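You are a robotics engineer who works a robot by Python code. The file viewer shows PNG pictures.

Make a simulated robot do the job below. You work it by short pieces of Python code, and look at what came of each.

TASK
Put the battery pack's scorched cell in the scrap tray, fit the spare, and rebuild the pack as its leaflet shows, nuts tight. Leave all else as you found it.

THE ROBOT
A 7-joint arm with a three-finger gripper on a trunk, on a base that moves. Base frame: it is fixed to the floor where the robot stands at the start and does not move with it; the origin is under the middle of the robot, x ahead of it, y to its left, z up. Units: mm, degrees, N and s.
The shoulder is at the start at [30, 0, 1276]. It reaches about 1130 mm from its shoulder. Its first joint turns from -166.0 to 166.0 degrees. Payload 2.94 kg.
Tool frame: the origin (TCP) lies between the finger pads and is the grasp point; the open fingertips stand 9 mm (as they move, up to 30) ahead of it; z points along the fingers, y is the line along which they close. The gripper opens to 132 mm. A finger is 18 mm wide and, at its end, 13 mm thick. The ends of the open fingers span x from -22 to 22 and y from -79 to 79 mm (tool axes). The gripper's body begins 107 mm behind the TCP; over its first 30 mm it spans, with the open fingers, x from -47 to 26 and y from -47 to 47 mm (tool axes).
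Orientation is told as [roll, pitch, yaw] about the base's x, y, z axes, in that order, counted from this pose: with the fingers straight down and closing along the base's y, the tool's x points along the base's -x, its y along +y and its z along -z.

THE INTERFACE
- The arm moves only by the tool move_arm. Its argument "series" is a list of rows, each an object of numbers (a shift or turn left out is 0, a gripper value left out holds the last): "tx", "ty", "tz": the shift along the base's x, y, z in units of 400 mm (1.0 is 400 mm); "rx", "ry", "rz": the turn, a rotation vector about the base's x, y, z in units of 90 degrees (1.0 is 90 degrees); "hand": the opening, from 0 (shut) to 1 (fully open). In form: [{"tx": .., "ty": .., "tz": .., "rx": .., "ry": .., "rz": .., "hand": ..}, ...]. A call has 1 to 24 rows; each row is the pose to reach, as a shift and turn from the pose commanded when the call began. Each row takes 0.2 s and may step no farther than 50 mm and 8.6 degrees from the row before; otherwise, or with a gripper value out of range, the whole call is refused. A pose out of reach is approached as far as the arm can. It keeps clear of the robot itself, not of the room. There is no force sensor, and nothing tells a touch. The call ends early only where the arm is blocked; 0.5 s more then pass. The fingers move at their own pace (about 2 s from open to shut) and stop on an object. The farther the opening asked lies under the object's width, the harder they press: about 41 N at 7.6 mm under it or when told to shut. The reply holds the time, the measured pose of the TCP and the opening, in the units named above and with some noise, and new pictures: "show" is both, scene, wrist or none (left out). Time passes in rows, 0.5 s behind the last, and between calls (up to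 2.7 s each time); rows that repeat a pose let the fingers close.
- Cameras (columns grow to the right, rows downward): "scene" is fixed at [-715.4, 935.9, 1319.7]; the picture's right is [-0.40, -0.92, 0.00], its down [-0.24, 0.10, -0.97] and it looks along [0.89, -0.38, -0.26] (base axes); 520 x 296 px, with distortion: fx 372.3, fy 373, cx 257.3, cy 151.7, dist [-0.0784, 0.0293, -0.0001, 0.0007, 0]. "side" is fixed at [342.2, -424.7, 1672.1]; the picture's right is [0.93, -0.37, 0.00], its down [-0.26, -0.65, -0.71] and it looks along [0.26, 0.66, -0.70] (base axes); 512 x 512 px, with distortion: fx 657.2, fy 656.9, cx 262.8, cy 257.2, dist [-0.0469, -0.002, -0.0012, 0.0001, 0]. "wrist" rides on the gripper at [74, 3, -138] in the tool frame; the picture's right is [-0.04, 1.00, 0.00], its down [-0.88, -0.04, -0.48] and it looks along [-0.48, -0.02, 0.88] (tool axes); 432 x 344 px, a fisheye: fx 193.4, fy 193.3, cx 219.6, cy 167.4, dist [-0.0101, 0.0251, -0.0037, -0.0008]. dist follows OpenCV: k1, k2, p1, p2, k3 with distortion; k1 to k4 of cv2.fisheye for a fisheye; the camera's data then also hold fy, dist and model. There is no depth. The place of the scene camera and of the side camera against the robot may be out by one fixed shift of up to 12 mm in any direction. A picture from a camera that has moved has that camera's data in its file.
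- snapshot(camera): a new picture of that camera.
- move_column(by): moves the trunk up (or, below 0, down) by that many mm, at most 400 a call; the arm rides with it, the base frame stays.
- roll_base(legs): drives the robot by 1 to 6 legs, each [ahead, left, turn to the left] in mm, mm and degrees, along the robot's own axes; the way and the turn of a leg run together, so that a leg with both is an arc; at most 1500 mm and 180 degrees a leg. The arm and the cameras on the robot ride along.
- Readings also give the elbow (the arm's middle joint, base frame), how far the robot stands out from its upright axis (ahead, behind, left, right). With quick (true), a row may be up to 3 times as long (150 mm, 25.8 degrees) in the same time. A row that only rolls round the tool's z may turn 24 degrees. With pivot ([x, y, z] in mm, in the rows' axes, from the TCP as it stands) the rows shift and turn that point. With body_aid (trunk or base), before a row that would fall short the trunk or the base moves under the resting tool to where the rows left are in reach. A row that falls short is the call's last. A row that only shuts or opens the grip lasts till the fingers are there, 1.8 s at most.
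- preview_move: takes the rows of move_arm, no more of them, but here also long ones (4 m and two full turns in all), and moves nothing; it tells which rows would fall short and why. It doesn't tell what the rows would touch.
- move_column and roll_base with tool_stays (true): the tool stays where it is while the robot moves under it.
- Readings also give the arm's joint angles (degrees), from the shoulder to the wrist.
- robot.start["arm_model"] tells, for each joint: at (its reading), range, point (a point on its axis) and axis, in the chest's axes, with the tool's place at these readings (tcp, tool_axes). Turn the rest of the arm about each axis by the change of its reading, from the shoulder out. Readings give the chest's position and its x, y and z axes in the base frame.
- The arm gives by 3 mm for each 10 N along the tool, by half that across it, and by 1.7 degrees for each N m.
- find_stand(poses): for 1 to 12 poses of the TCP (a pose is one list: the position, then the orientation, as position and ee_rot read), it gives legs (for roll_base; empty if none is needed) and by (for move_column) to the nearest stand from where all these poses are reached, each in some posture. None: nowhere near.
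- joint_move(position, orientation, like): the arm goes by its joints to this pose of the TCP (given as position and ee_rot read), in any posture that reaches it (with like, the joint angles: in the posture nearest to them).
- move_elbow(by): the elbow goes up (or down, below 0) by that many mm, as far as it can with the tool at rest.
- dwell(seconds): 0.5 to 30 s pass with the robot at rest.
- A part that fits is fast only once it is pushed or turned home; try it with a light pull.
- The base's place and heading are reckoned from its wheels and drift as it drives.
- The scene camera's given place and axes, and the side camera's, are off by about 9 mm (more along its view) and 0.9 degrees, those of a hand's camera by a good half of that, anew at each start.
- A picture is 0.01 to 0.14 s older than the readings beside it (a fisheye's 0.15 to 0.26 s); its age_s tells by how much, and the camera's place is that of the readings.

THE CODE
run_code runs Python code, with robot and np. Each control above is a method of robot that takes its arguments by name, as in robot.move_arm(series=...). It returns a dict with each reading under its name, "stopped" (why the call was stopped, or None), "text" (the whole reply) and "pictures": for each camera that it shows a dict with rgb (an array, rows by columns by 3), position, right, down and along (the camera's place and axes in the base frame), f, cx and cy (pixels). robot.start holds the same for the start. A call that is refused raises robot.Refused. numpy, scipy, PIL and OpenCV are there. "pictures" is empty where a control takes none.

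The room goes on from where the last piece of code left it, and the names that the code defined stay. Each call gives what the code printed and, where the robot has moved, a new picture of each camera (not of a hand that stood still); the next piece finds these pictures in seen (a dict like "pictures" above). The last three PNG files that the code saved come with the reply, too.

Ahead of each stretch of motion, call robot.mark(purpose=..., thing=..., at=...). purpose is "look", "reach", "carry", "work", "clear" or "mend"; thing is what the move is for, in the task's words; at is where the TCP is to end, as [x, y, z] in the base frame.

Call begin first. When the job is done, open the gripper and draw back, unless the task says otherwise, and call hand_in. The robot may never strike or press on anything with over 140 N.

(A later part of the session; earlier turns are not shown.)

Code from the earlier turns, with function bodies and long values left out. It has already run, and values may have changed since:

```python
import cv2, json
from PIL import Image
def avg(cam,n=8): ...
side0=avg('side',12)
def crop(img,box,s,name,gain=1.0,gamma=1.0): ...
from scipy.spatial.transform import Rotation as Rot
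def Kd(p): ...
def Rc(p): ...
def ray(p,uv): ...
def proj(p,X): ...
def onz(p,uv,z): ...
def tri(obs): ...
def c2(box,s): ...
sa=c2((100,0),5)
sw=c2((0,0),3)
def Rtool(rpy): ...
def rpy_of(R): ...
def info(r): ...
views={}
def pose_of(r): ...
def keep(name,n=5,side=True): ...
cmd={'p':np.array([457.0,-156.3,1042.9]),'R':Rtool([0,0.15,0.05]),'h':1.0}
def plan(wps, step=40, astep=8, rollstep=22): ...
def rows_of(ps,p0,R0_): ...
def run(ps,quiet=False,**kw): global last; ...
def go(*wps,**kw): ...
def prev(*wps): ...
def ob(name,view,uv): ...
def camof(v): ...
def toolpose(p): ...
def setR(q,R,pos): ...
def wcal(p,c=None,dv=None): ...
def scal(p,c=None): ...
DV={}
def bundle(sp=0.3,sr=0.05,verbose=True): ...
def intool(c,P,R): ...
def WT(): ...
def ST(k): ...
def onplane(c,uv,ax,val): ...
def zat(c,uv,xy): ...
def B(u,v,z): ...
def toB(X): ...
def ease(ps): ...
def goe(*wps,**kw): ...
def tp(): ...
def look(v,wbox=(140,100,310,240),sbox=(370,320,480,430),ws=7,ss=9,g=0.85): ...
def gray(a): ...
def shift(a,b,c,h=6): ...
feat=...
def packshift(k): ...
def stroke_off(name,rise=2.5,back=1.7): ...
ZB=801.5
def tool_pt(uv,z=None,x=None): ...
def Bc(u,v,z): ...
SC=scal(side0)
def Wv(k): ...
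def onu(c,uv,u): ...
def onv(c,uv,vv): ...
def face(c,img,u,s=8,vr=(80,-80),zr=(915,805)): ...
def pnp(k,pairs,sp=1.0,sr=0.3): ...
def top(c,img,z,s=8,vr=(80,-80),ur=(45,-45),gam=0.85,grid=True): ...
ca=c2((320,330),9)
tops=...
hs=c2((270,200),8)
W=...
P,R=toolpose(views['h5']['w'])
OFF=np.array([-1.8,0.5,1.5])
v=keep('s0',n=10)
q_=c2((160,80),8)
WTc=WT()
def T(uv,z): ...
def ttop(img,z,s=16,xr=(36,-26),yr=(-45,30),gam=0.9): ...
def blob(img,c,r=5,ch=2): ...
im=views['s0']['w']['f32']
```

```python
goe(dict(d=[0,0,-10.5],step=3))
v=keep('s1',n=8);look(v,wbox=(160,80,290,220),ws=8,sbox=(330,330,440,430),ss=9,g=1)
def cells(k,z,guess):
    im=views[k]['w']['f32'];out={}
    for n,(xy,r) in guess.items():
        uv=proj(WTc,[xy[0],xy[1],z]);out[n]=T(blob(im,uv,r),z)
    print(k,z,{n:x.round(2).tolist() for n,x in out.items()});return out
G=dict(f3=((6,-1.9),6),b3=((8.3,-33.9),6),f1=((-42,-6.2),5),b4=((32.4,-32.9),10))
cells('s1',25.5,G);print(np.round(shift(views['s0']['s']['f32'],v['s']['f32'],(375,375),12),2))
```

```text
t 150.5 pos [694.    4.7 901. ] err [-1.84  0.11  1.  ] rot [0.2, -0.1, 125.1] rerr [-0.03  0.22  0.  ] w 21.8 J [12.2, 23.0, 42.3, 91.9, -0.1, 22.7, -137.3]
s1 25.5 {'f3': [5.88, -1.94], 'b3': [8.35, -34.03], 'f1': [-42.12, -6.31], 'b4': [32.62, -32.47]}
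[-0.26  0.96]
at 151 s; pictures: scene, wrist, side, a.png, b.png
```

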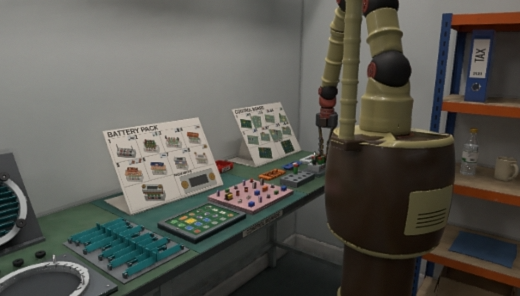

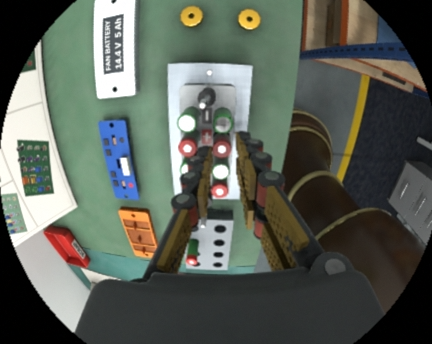

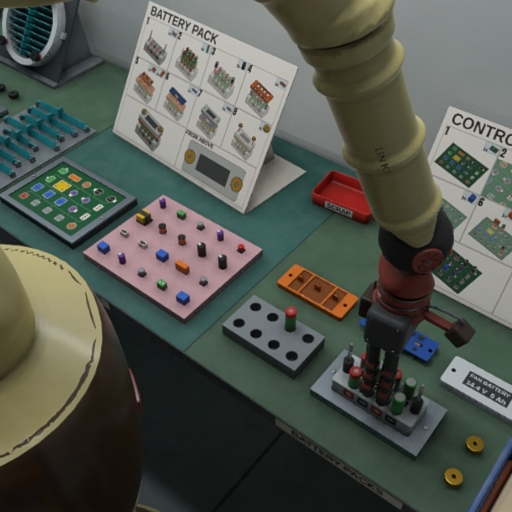

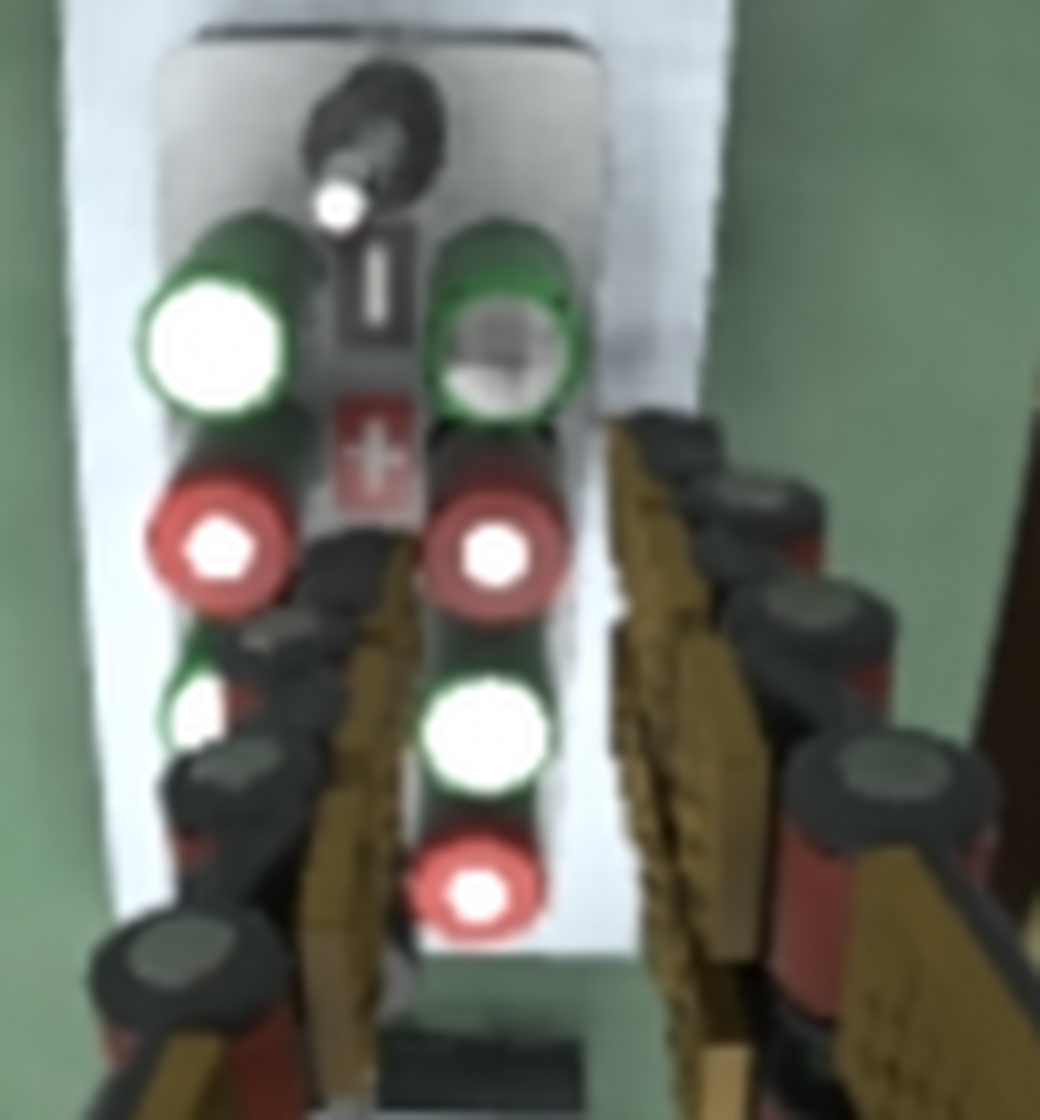

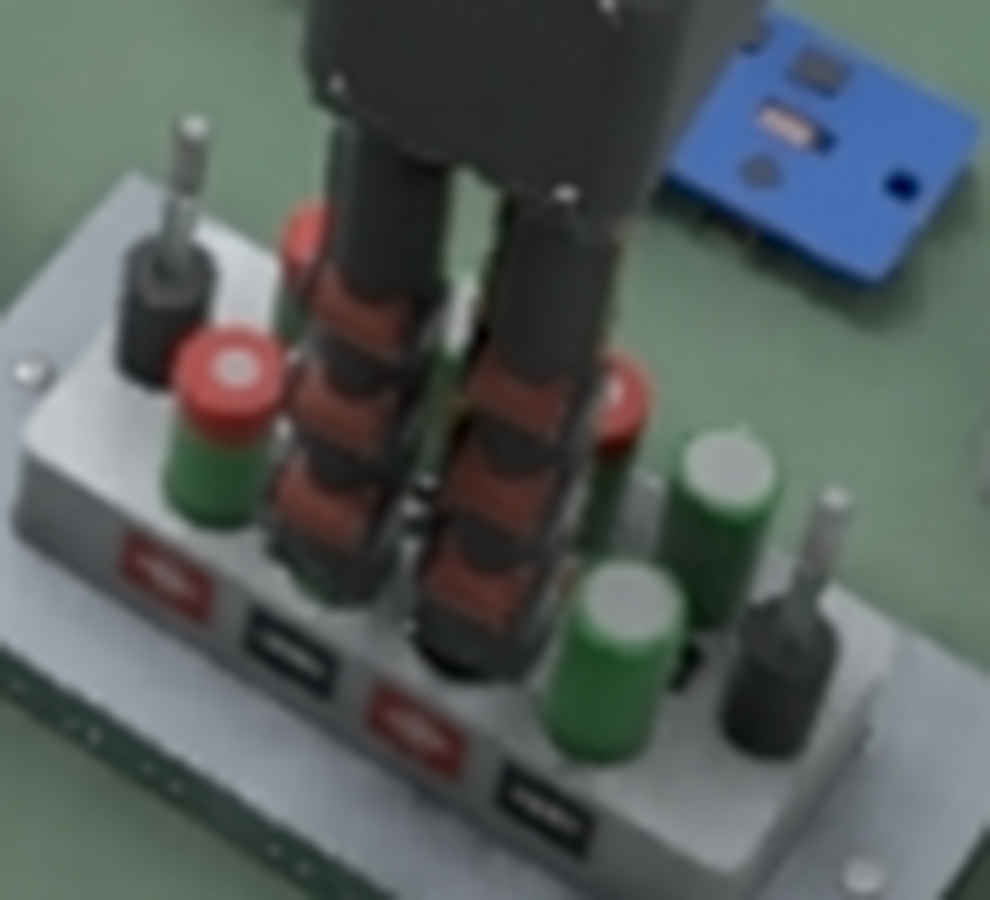

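```python
nvec=-cmd['R'][:,1].copy();xvec=cmd['R'][:,0].copy()
go(dict(d=[0,0,-4.5],step=2.5),dict(d=nvec*0.5,w=12),dict(d=nvec*1.6),dict(n=2))
v=keep('s2',n=8);cells('s2',21,G);CELL_GRIP=cmd['p'].copy()
robot.mark(purpose='carry',thing='scorched cell',at=list(B(376,295,860)))
goe(dict(d=[0,0,7],step=2.5))
v=keep('s3',n=8);look(v,wbox=(160,80,290,220),ws=8,sbox=(330,330,440,430),ss=9,g=1)
cells('s3',21,G);cells('s3',27,G)
print({n:np.round(shift(views['s1']['s']['f32'],v['s']['f32'],feat[n]).astype(float),2).tolist() for n in['mk1','mk3','mk4']})
```

```text
t 152.8 pos [696.3   4.8 897.4] err [-1.26 -0.99  1.9 ] rot [0.3, -0.2, 125.1] rerr [-0.01  0.36  0.  ] w 17.9 J [12.1, 24.8, 40.4, 92.7, 0.1, 22.2, -137.3]
s2 21 {'f3': [5.83, 0.09], 'b3': [8.06, -33.44], 'f1': [-42.21, -5.39], 'b4': [32.07, -31.62]}
t 153.9 pos [695.2   7.3 903.2] err [-2.36  1.51  0.7 ] rot [0.2, -0.1, 125.1] rerr [-0.03  0.22  0.  ] w 17.9 J [12.0, 24.0, 40.3, 93.2, -0.1, 22.5, -137.0]
s3 21 {'f3': [5.84, 0.03], 'b3': [11.24, -32.35], 'f1': [-37.53, -5.73], 'b4': [34.29, -31.1]}
s3 27 {'f3': [3.22, 0.03], 'b3': [8.82, -33.57], 'f1': [-41.78, -5.95], 'b4': [32.86, -31.75]}
{'mk1': [0.17, -0.66], 'mk3': [0.38, -0.27], 'mk4': [0.1, -0.59]}
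at 154 s; pictures: scene, wrist, side, a.png, b.png
```

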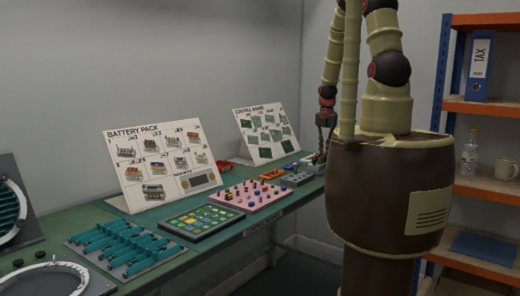

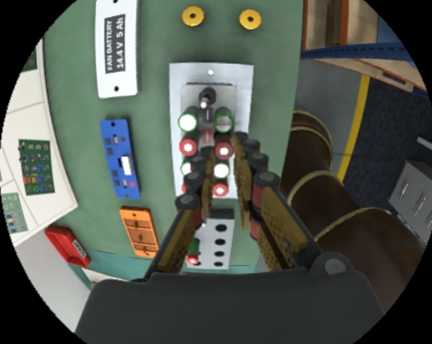

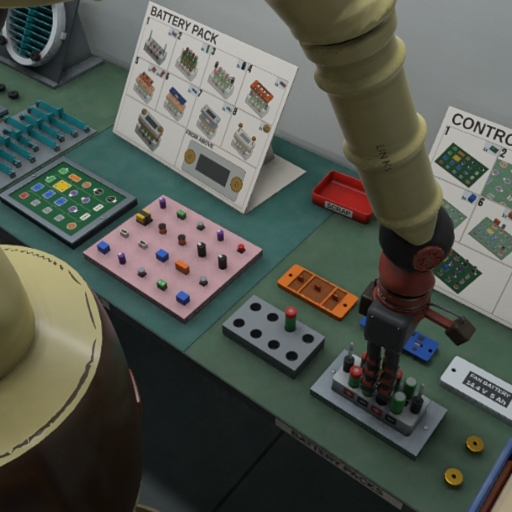

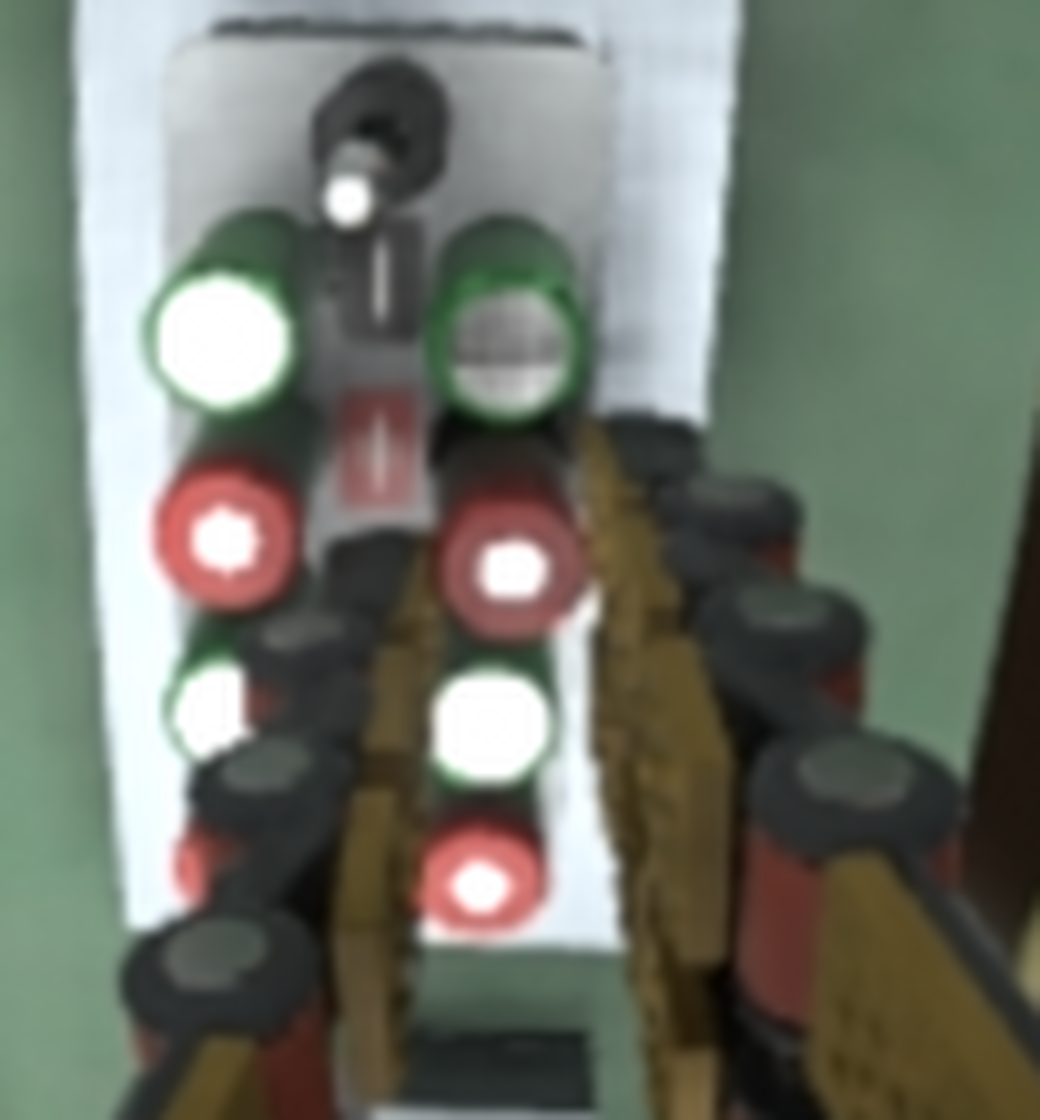

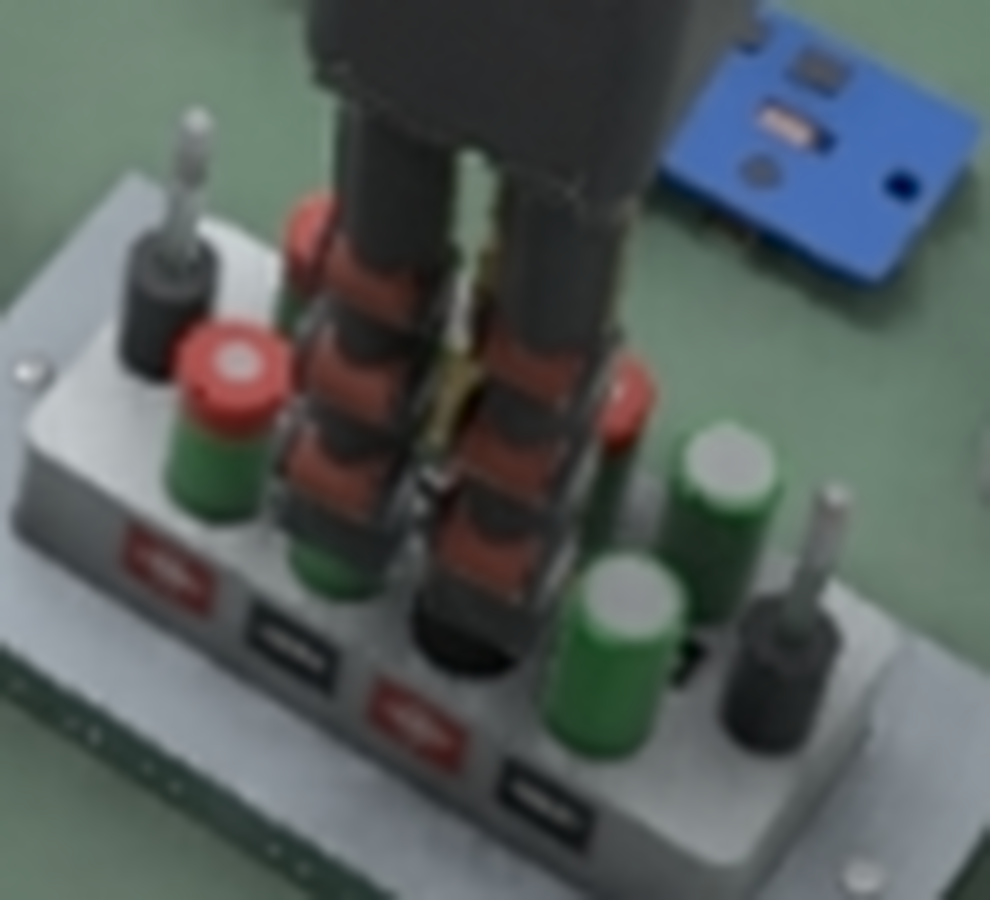

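```python
goe(dict(d=[0,0,12],step=4))
v=keep('s4',n=8);look(v,wbox=(160,80,290,220),ws=8,sbox=(330,330,440,430),ss=9,g=1)
cells('s4',21,dict(f3=G['f3']));cells('s4',39.5,{k:G[k] for k in['b3','f1','b4']})
print({n:np.round(shift(views['s1']['s']['f32'],v['s']['f32'],feat[n]).astype(float),2).tolist() for n in['mk1','mk3','mk4']})
```

```text
t 155.2 pos [694.7   7.  915.9] err [-2.86  1.21  1.4 ] rot [0.1, -0.1, 125.1] rerr [0.02 0.14 0.  ] w 17.9 J [12.0, 22.6, 39.9, 93.9, 0.1, 23.6, -137.2]
s4 21 {'f3': [5.83, 0.01]}
s4 39.5 {'b3': [8.94, -33.53], 'f1': [-41.42, -5.96], 'b4': [33.0, -33.0]}
{'mk1': [0.24, -0.57], 'mk3': [0.36, -0.29], 'mk4': [0.07, -0.57]}
at 155 s; pictures: scene, wrist, side, a.png, b.png
```

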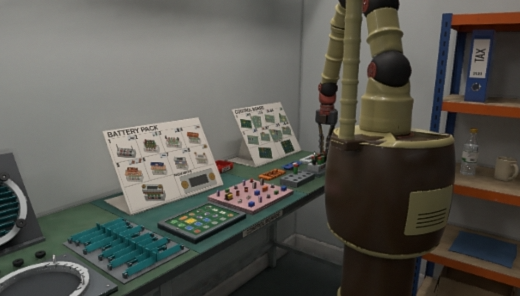

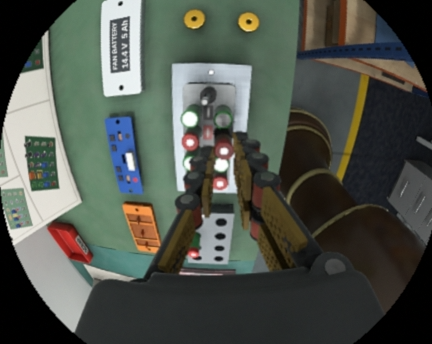

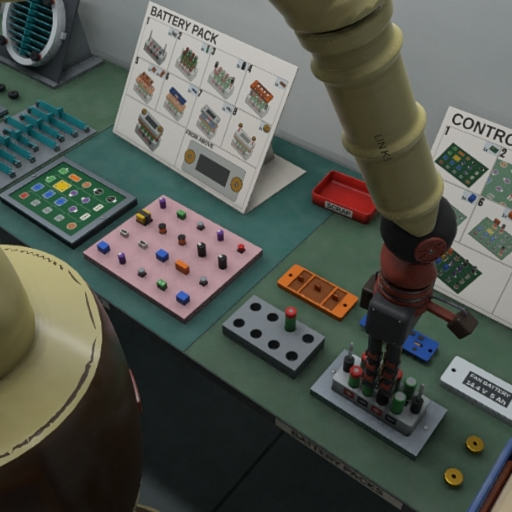

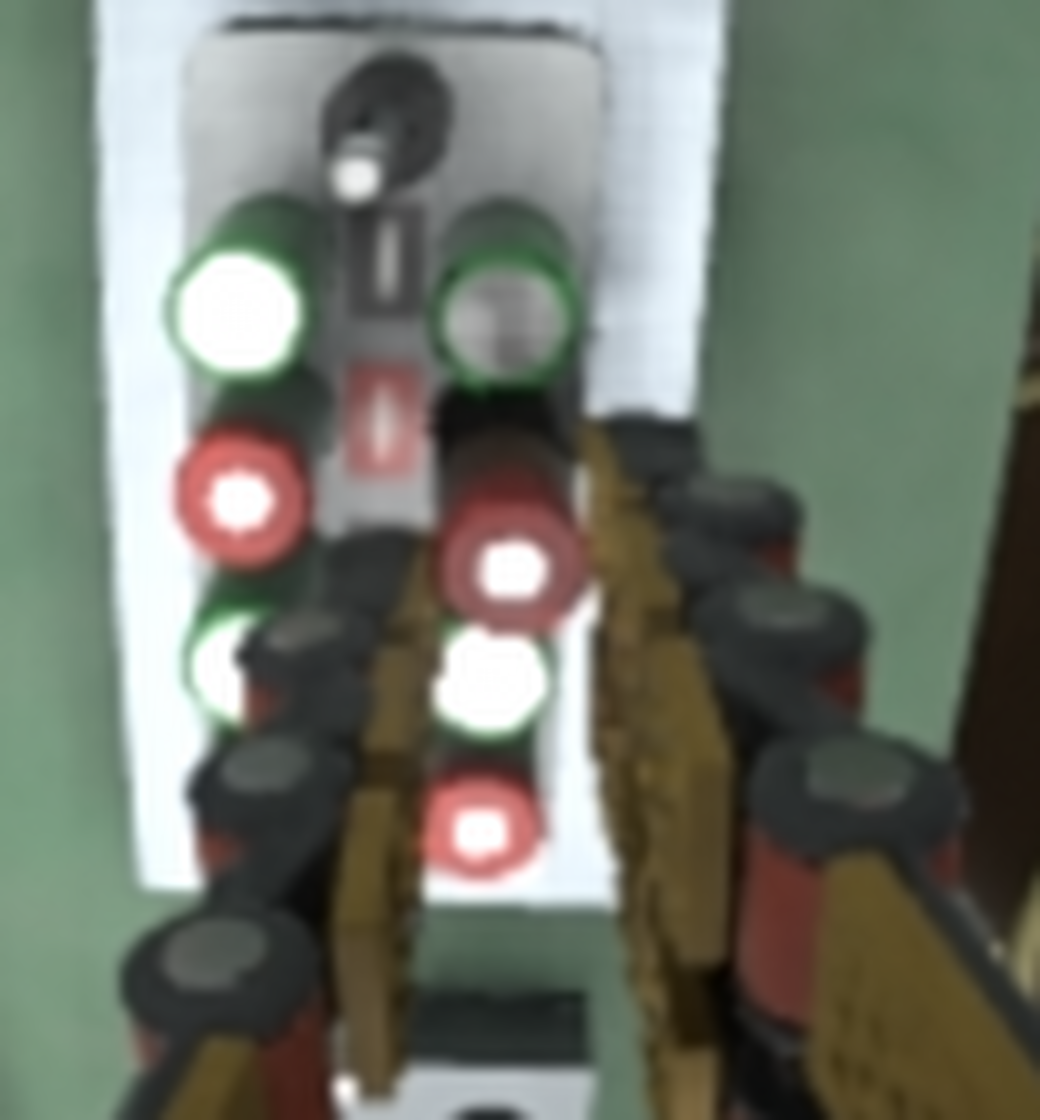

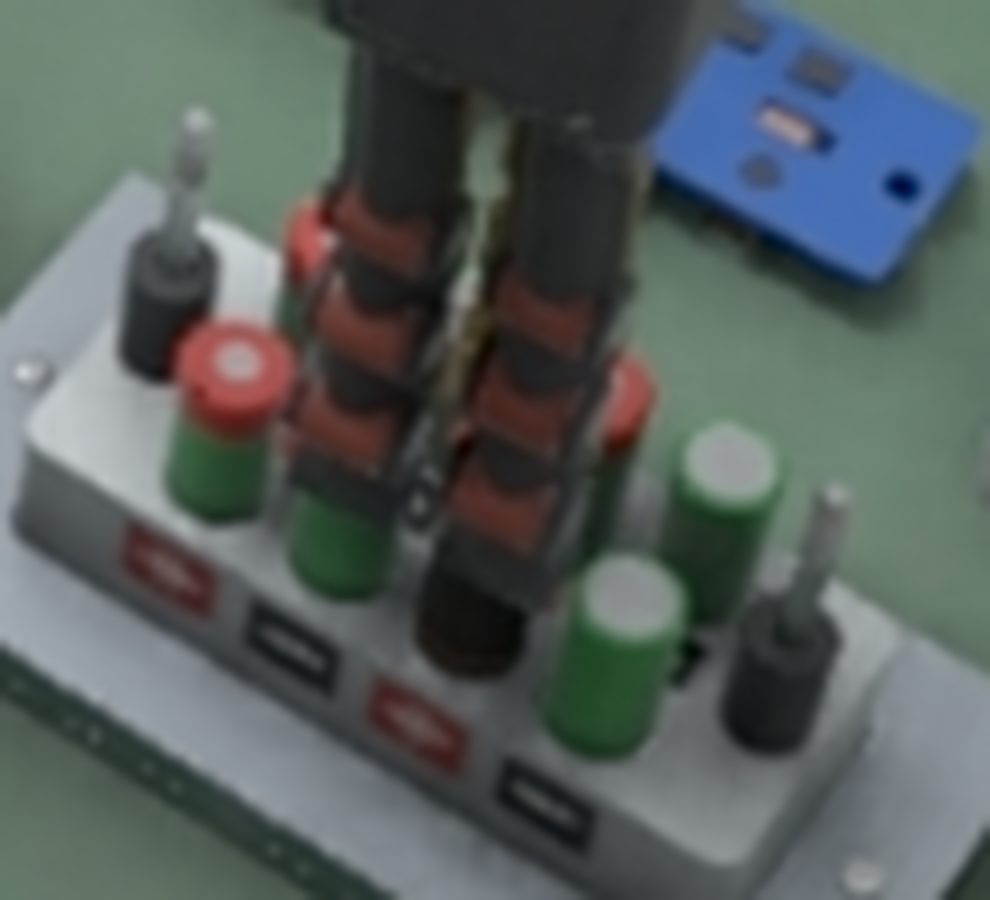

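```python
goe(dict(p=CELL_GRIP+[0,0,40],step=6))
v=keep('s5',n=8)
crop(v['s']['f32'],(330,320,440,430),9,'b.png',1.2,0.7)
crop(side0['f32'],(295,160,405,235),10,'a.png',1.2,0.8)
a=np.hstack([views['s0']['w']['f32'][210:275,35:105],views['h5']['w']['f32'][85:150,362:432]]);crop(a,(0,0,140,65),10,'c.png',1.1,0.9)
```

```text
t 156.7 pos [694.9   5.7 937. ] err [-2.66 -0.09  1.5 ] rot [0.0, -0.3, 125.1] rerr [0.25 0.17 0.  ] w 17.9 J [12.1, 20.4, 39.0, 95.1, 0.4, 25.4, -137.5]
at 157 s; pictures: scene, wrist, side, b.png, a.png, c.png
```

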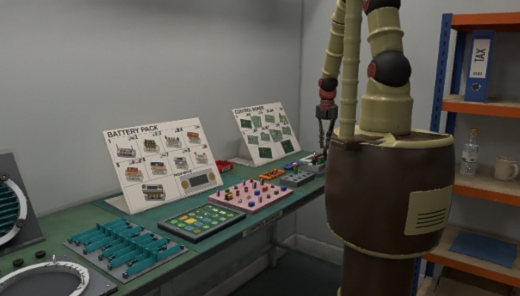

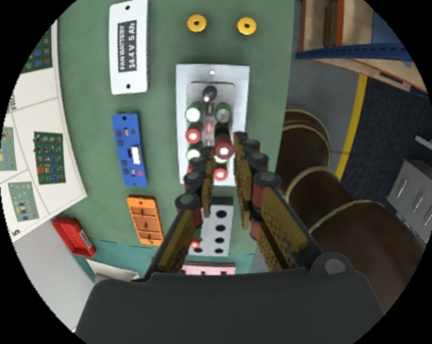

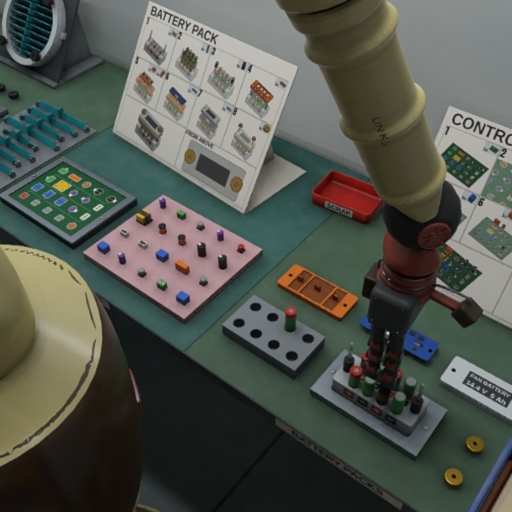

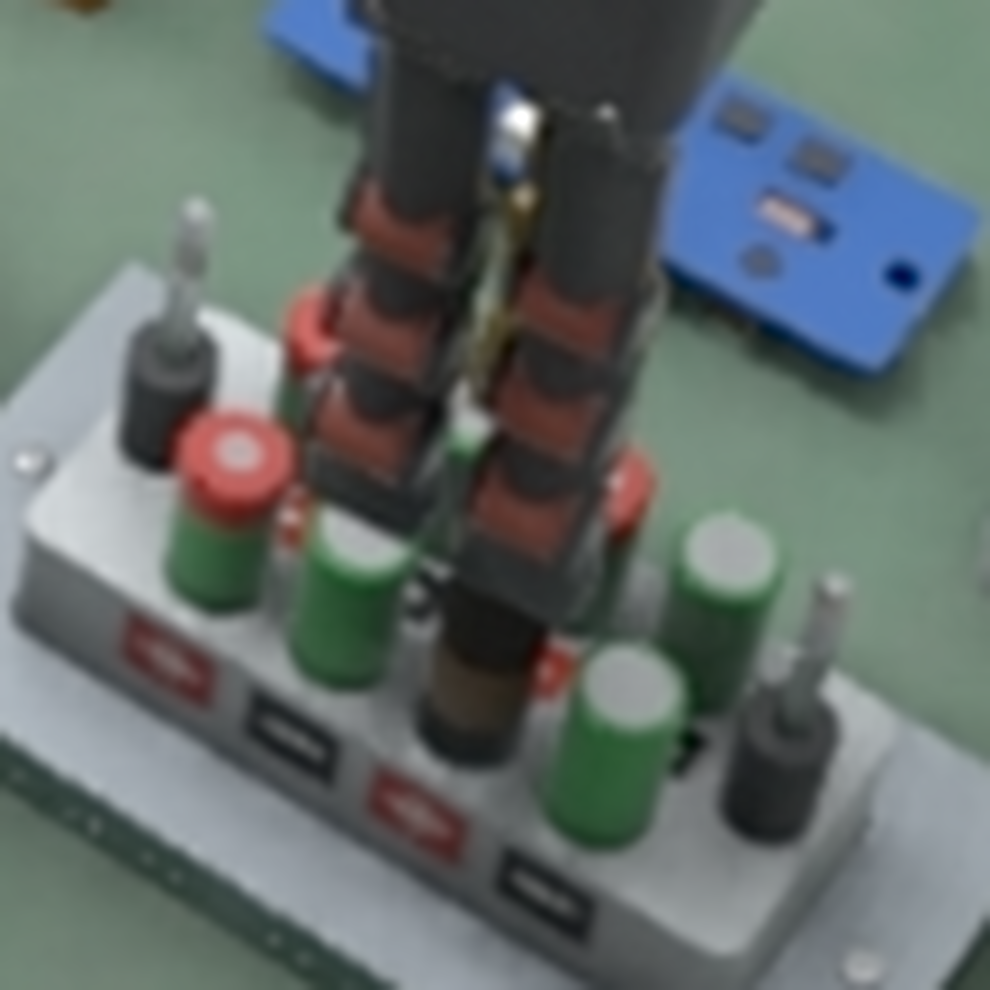

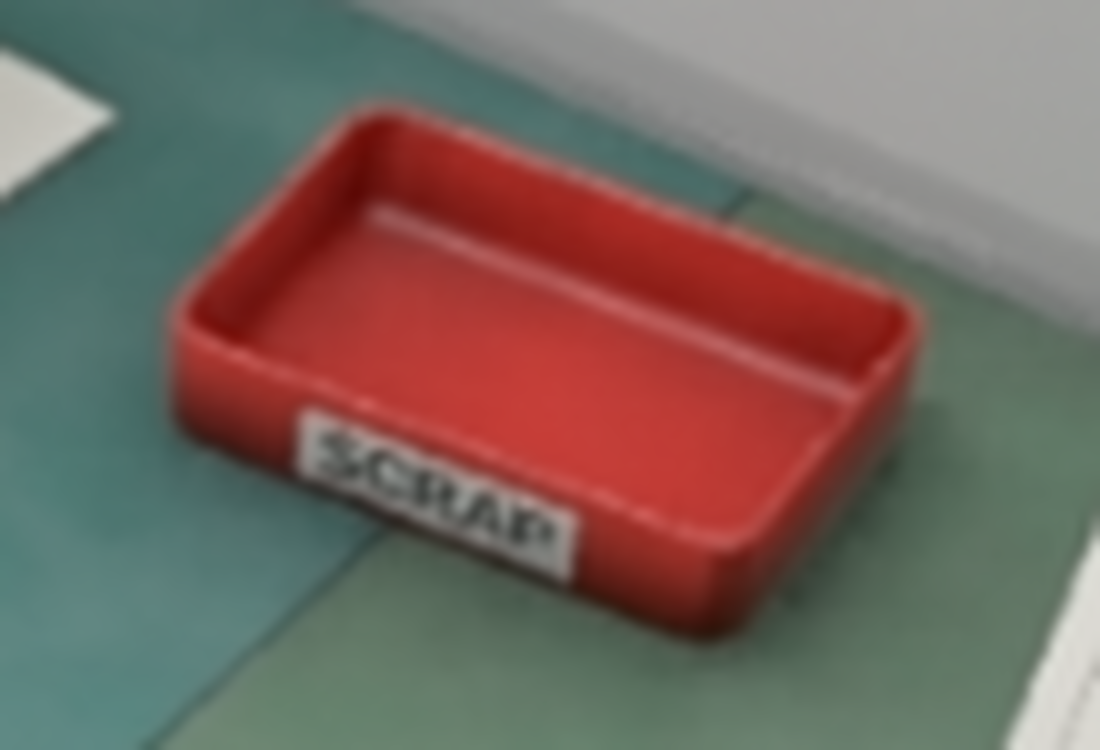

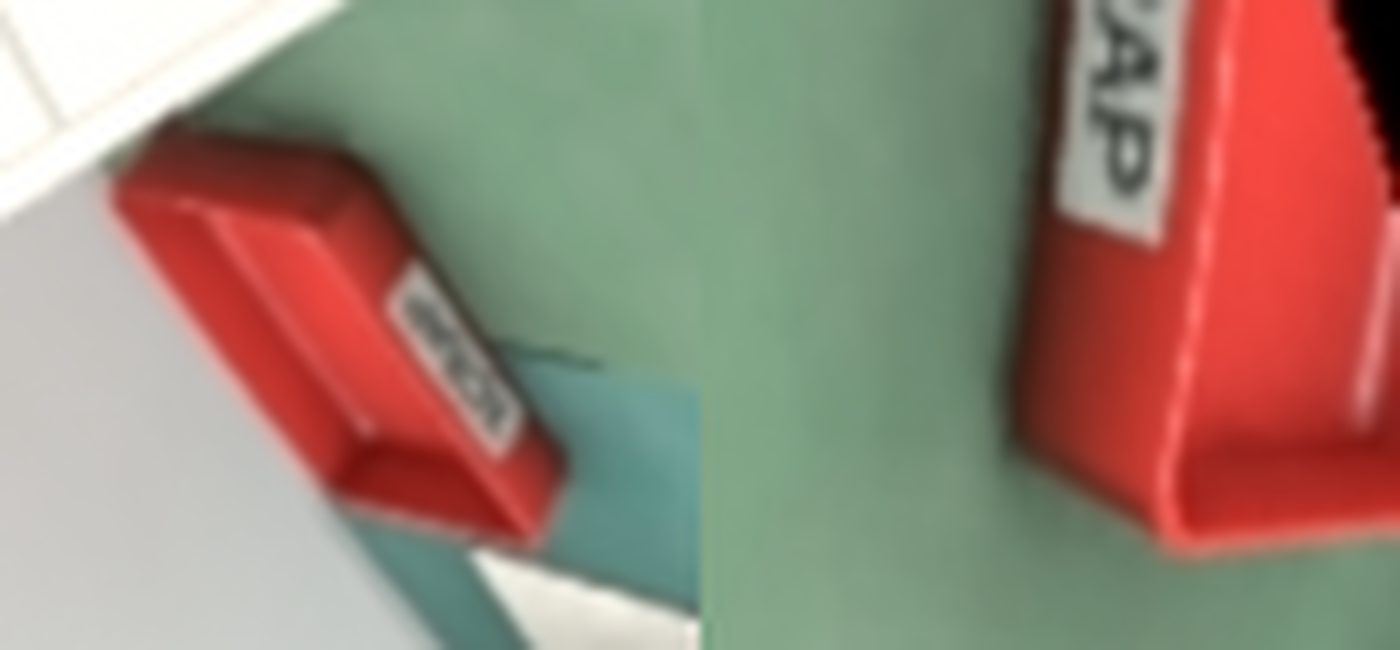

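```python
ts=c2((295,160),10);t0=c2((35,210),10);t5=lambda u,v:c2((362,85),10)(u-700,v)
W0=wcal(views['s0']['w']);W5=Wv('h5')
for n,o in dict(labBR=[(SC,ts(574,586)),(W0,t0(417,258)),(W5,t5(1056,208))],labTR=[(SC,ts(581,515)),(W0,t0(387,298)),(W5,t5(1160,248))],labTL=[(SC,ts(300,403)),(W0,t0(497,461)),(W5,sw(1231,163))],
   rimFR=[(SC,ts(728,545)),(W0,t0(322,228)),(W5,t5(1175,543))],rimFL=[(SC,ts(178,318)),(W0,t0(535,543))],rimBR=[(SC,ts(915,308)),(W0,t0(112,195))],rimBL=[(SC,ts(380,105)),(W0,t0(333,500))],
   flBL=[(SC,ts(370,212)),(W0,t0(370,432))]).items():
    X,e=tri(o);print(n,toB(X),e)
print('rim',toB(onz(SC,[ts(300,378),ts(640,515),ts(470,135),ts(840,275),ts(230,245),ts(320,150),ts(790,470),ts(880,365)],830)))
print('bat leaflet',toB(onz(SC,[sa(725,1068),sa(1030,857)],ZB)),toB(onz(SC,sa(990,335),1070)))
print('wall',toB(onz(SC,[ts(350,0),ts(1100,335)],ZB)))
```

```text
labBR [332.25 258.   806.05] [0.63, 0.33, 0.31]
labTR [333.77 258.35 821.58] [1.03, 0.66, 0.59]
labTL [325.5  318.68 823.5 ] [1.16, 0.07, 1.79]
rimFR [335.63 227.23 829.58] [1.01, 1.63, 2.05]
rimFL [328.46 351.89 828.15] [0.63, 0.43]
rimBR [428.17 240.9  824.15] [0.94, 0.66]
rimBL [409.44 358.32 830.25] [0.79, 0.52]
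flBL [408.3  356.83 804.25] [0.44, 0.28]
rim [[327.96 321.16 830.  ]
 [334.8  246.27 830.  ]
 [415.14 338.25 830.  ]
 [423.3  254.5  830.  ]
 [354.03 356.09 830.  ]
 [391.49 359.57 830.  ]
 [364.62 230.59 830.  ]
 [403.61 233.46 830.  ]]
bat leaflet [[217.51 435.31 801.5 ]
 [405.81 420.87 801.5 ]] [ 352.61  417.97 1070.  ]
wall [[472.25 403.95 801.5 ]
 [473.35 217.81 801.5 ]]
at 157 s; pictures: none, as the robot has not moved
```

```python
Rt=lambda yaw,phi:Rtool([0,0,yaw])@Rot.from_euler('x',phi,degrees=True).as_matrix()
Rf=Rt(100.1,48);Pf=B(407.2,283.4,811.5)-Rf@np.array([5.8,0,86])-OFF
print(toB(Pf))
wp=[dict(p=CELL_GRIP+[0,0,72],step=16),dict(p=CELL_GRIP+[0,0,104],step=32),dict(p=Bc(110,140,1003),R=Rt(113,18),step=46),dict(p=Bc(270,290,965),R=Rt(102,42),step=46),dict(p=Pf+[0,0,45],R=Rf,step=35),dict(p=Pf+[0,0,12],step=17)]
ps=ease(plan(wp));print(len(ps))
pr=robot.preview_move(series=rows_of(ps[:24],cmd['p'],cmd['R']));print(pr['text'])
```

```text
[350.43 309.37 867.55]
20
every row is in reach
at 157 s; pictures: scene, wrist, side
```

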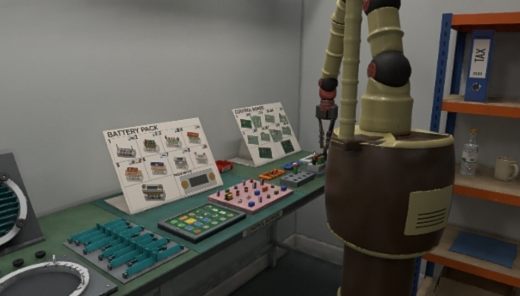

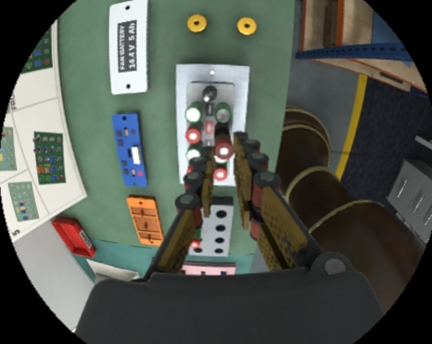

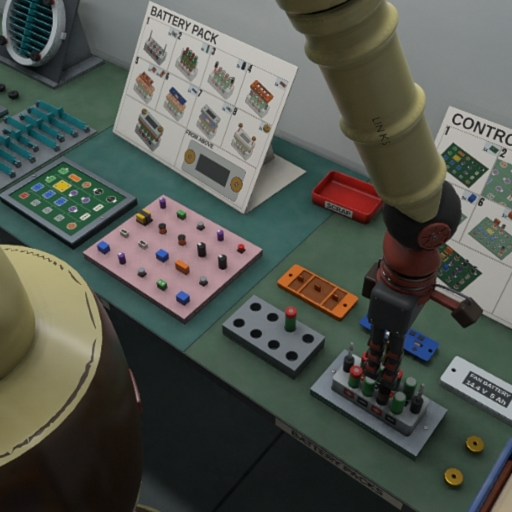

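```python
run(ps)
v=keep('t0',n=8)
crop(v['s']['f32'],(230,110,410,250),6,'b.png',1.2,0.8);crop(v['w']['f32'],(120,60,330,240),5,'a.png',1.2,0.8)
crop(v['s']['f32'],(320,330,450,440),9,'c.png',1.2,0.75)
```

```text
t 161.6 pos [852.5 465.6 883.4] err [-1.93  1.74  3.85] rot [-48.0, -0.1, 100.1] rerr [0.1  0.02 0.  ] w 17.9 J [-34.4, 30.2, 62.5, 61.0, 43.7, -26.0, -113.8]
at 162 s; pictures: scene, wrist, side, b.png, a.png, c.png
```

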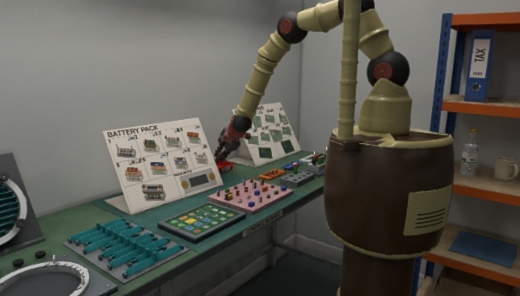

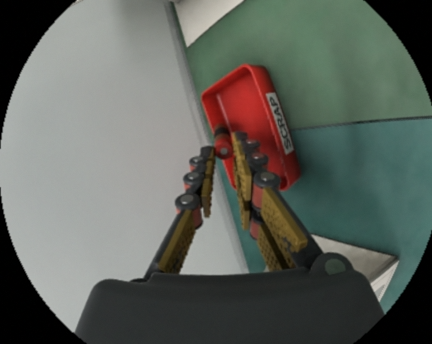

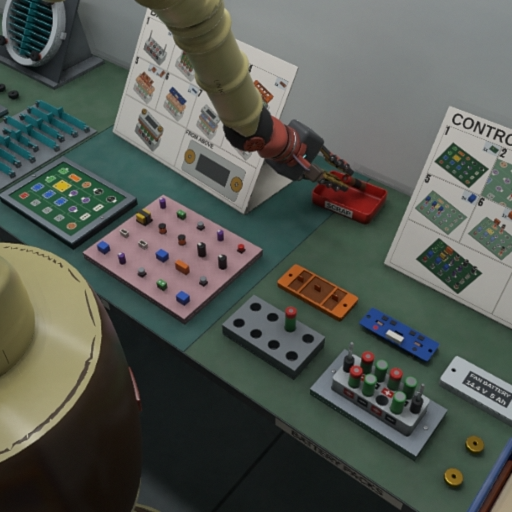

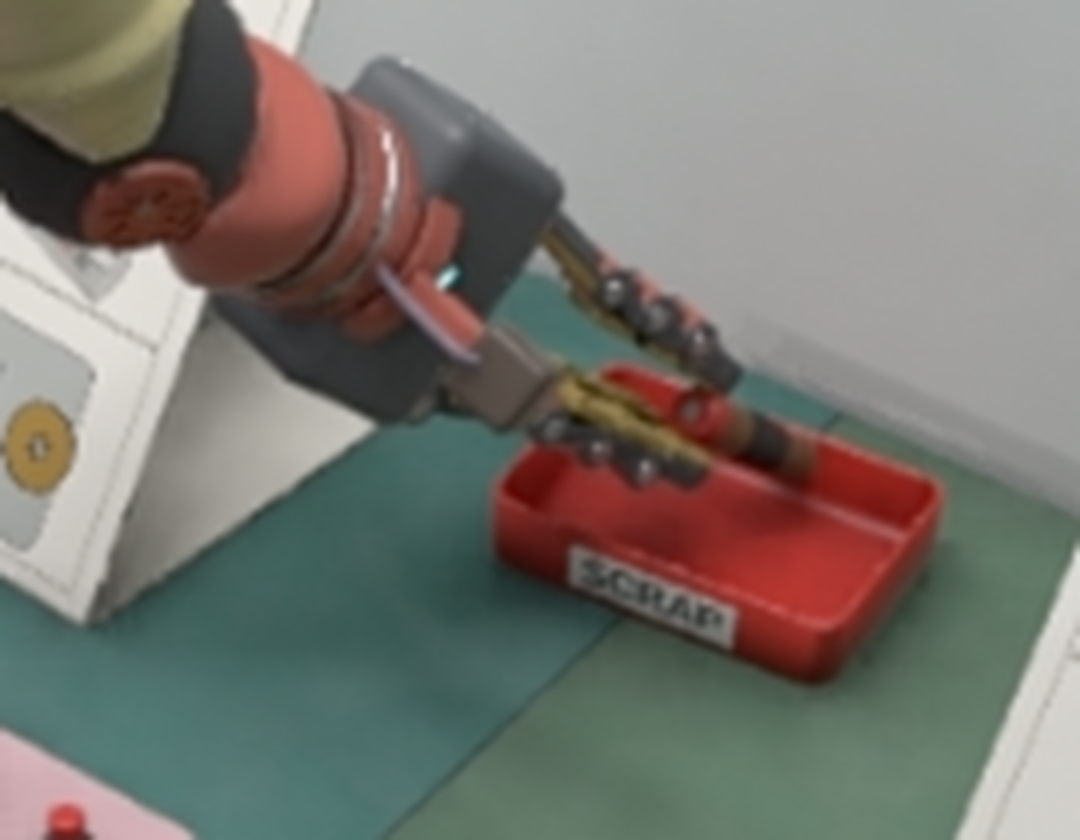

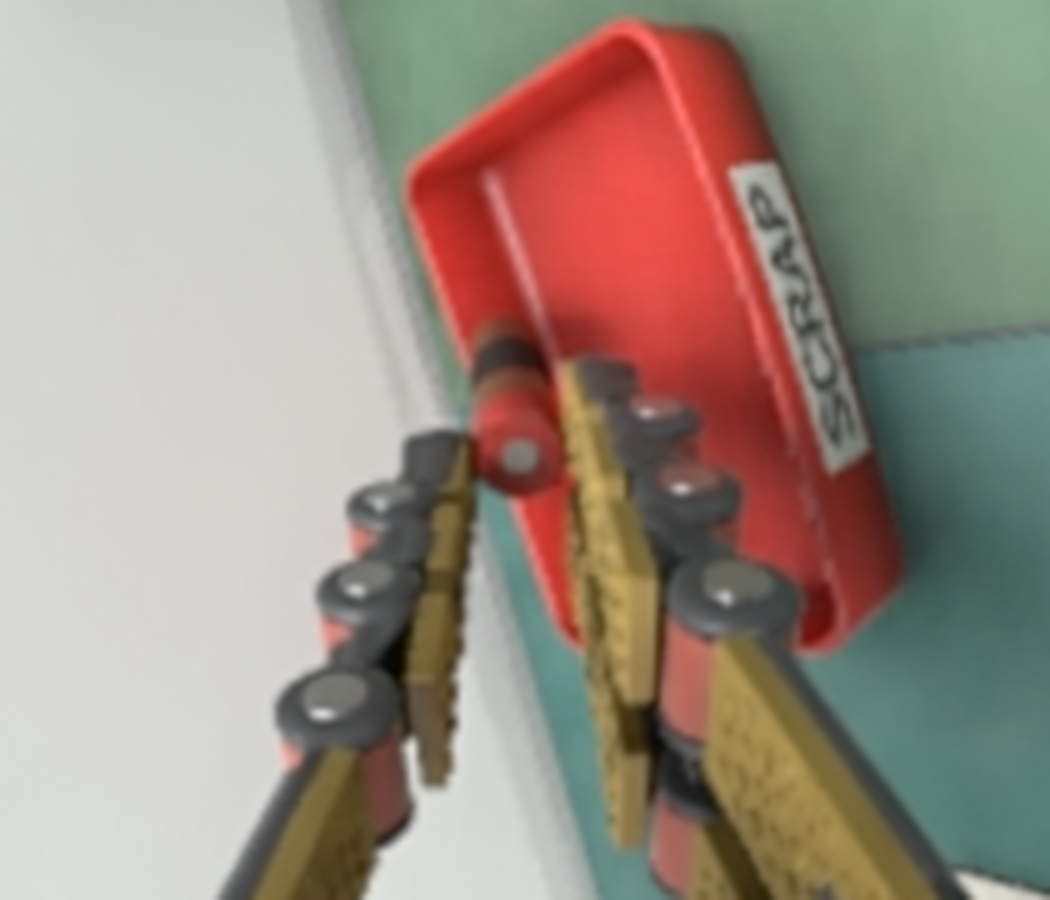

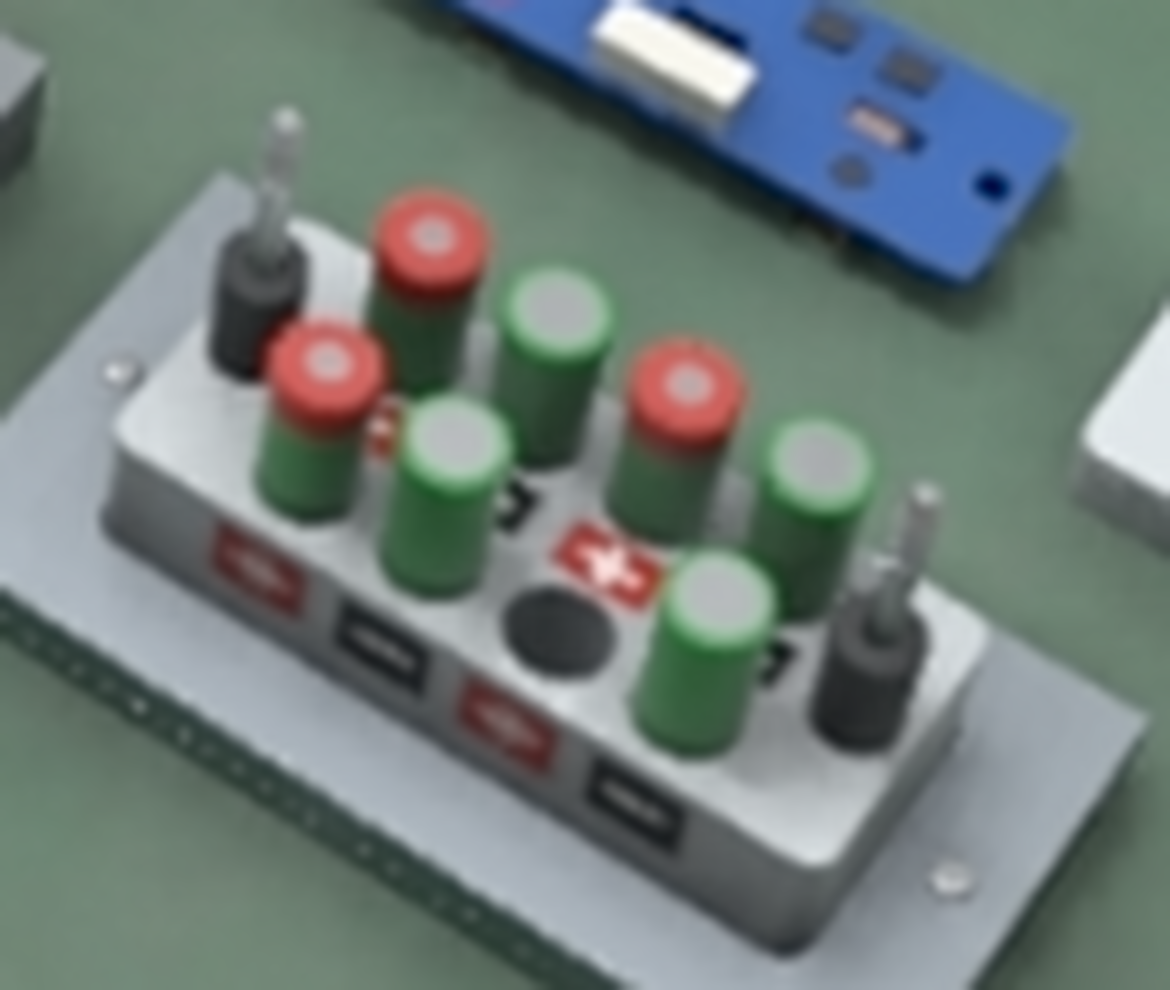

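```python
tb=c2((230,110),6);tw=c2((120,60),5)
Wt=wcal(views['t0']['w']);P,R=toolpose(views['t0']['w'])
print('foot',toB(P+R@[5.8,0,86]),proj(SC,P+R@[5.8,0,86]),tb(800,462))
for a,b in[(tw(487,172),tb(900,533)),(tw(625,25),tb(822,627)),(tw(410,190),tb(938,490)),(tw(518,455),tb(693,411))]:
    X,e=tri([(Wt,a),(SC,b)]);print(toB(X),e)
print('top pred',toB(P+R@[5.8,0,21]))
go(dict(p=Pf+[0,0,-1.5],step=5))
robot.mark(purpose='clear',thing='scorched cell',at=list(B(290,330,930)))
zv=cmd['R'][:,2].copy()
go(dict(w=27),dict(d=-zv*16,step=5))
v=keep('t1',n=4)
crop(v['s']['f32'],(230,110,410,250),6,'b.png',1.2,0.8);crop(v['w']['f32'],(120,60,330,240),5,'a.png',1.2,0.8)
```

```text
foot [406.79 284.19 823.45] [361.32 187.81] (362.91666666666663, 186.58333333333331)
[405.51 240.03 818.45] [0.59, 0.36]
[336.85 228.36 832.32] [1.86, 0.9]
[424.61 237.6  827.12] [0.14, 0.09]
[364.07 300.46 865.64] [0.44, 0.21]
top pred [361.26 300.25 866.97]
t 162.7 pos [852.2 465.6 866.3] err [-2.23  1.74  0.25] rot [-47.9, -0.1, 100.2] rerr [0.08 0.12 0.1 ] w 17.9 J [-34.4, 32.1, 62.6, 59.6, 43.0, -26.4, -112.9]
t 164.7 pos [842.6 463.5 879.4] err [-0.12  1.73  2.65] rot [-47.9, -0.1, 100.2] rerr [0.08 0.12 0.1 ] w 26.7 J [-34.9, 29.4, 63.3, 62.1, 43.2, -26.9, -112.7]
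at 165 s; pictures: scene, wrist, side, b.png, a.png
```

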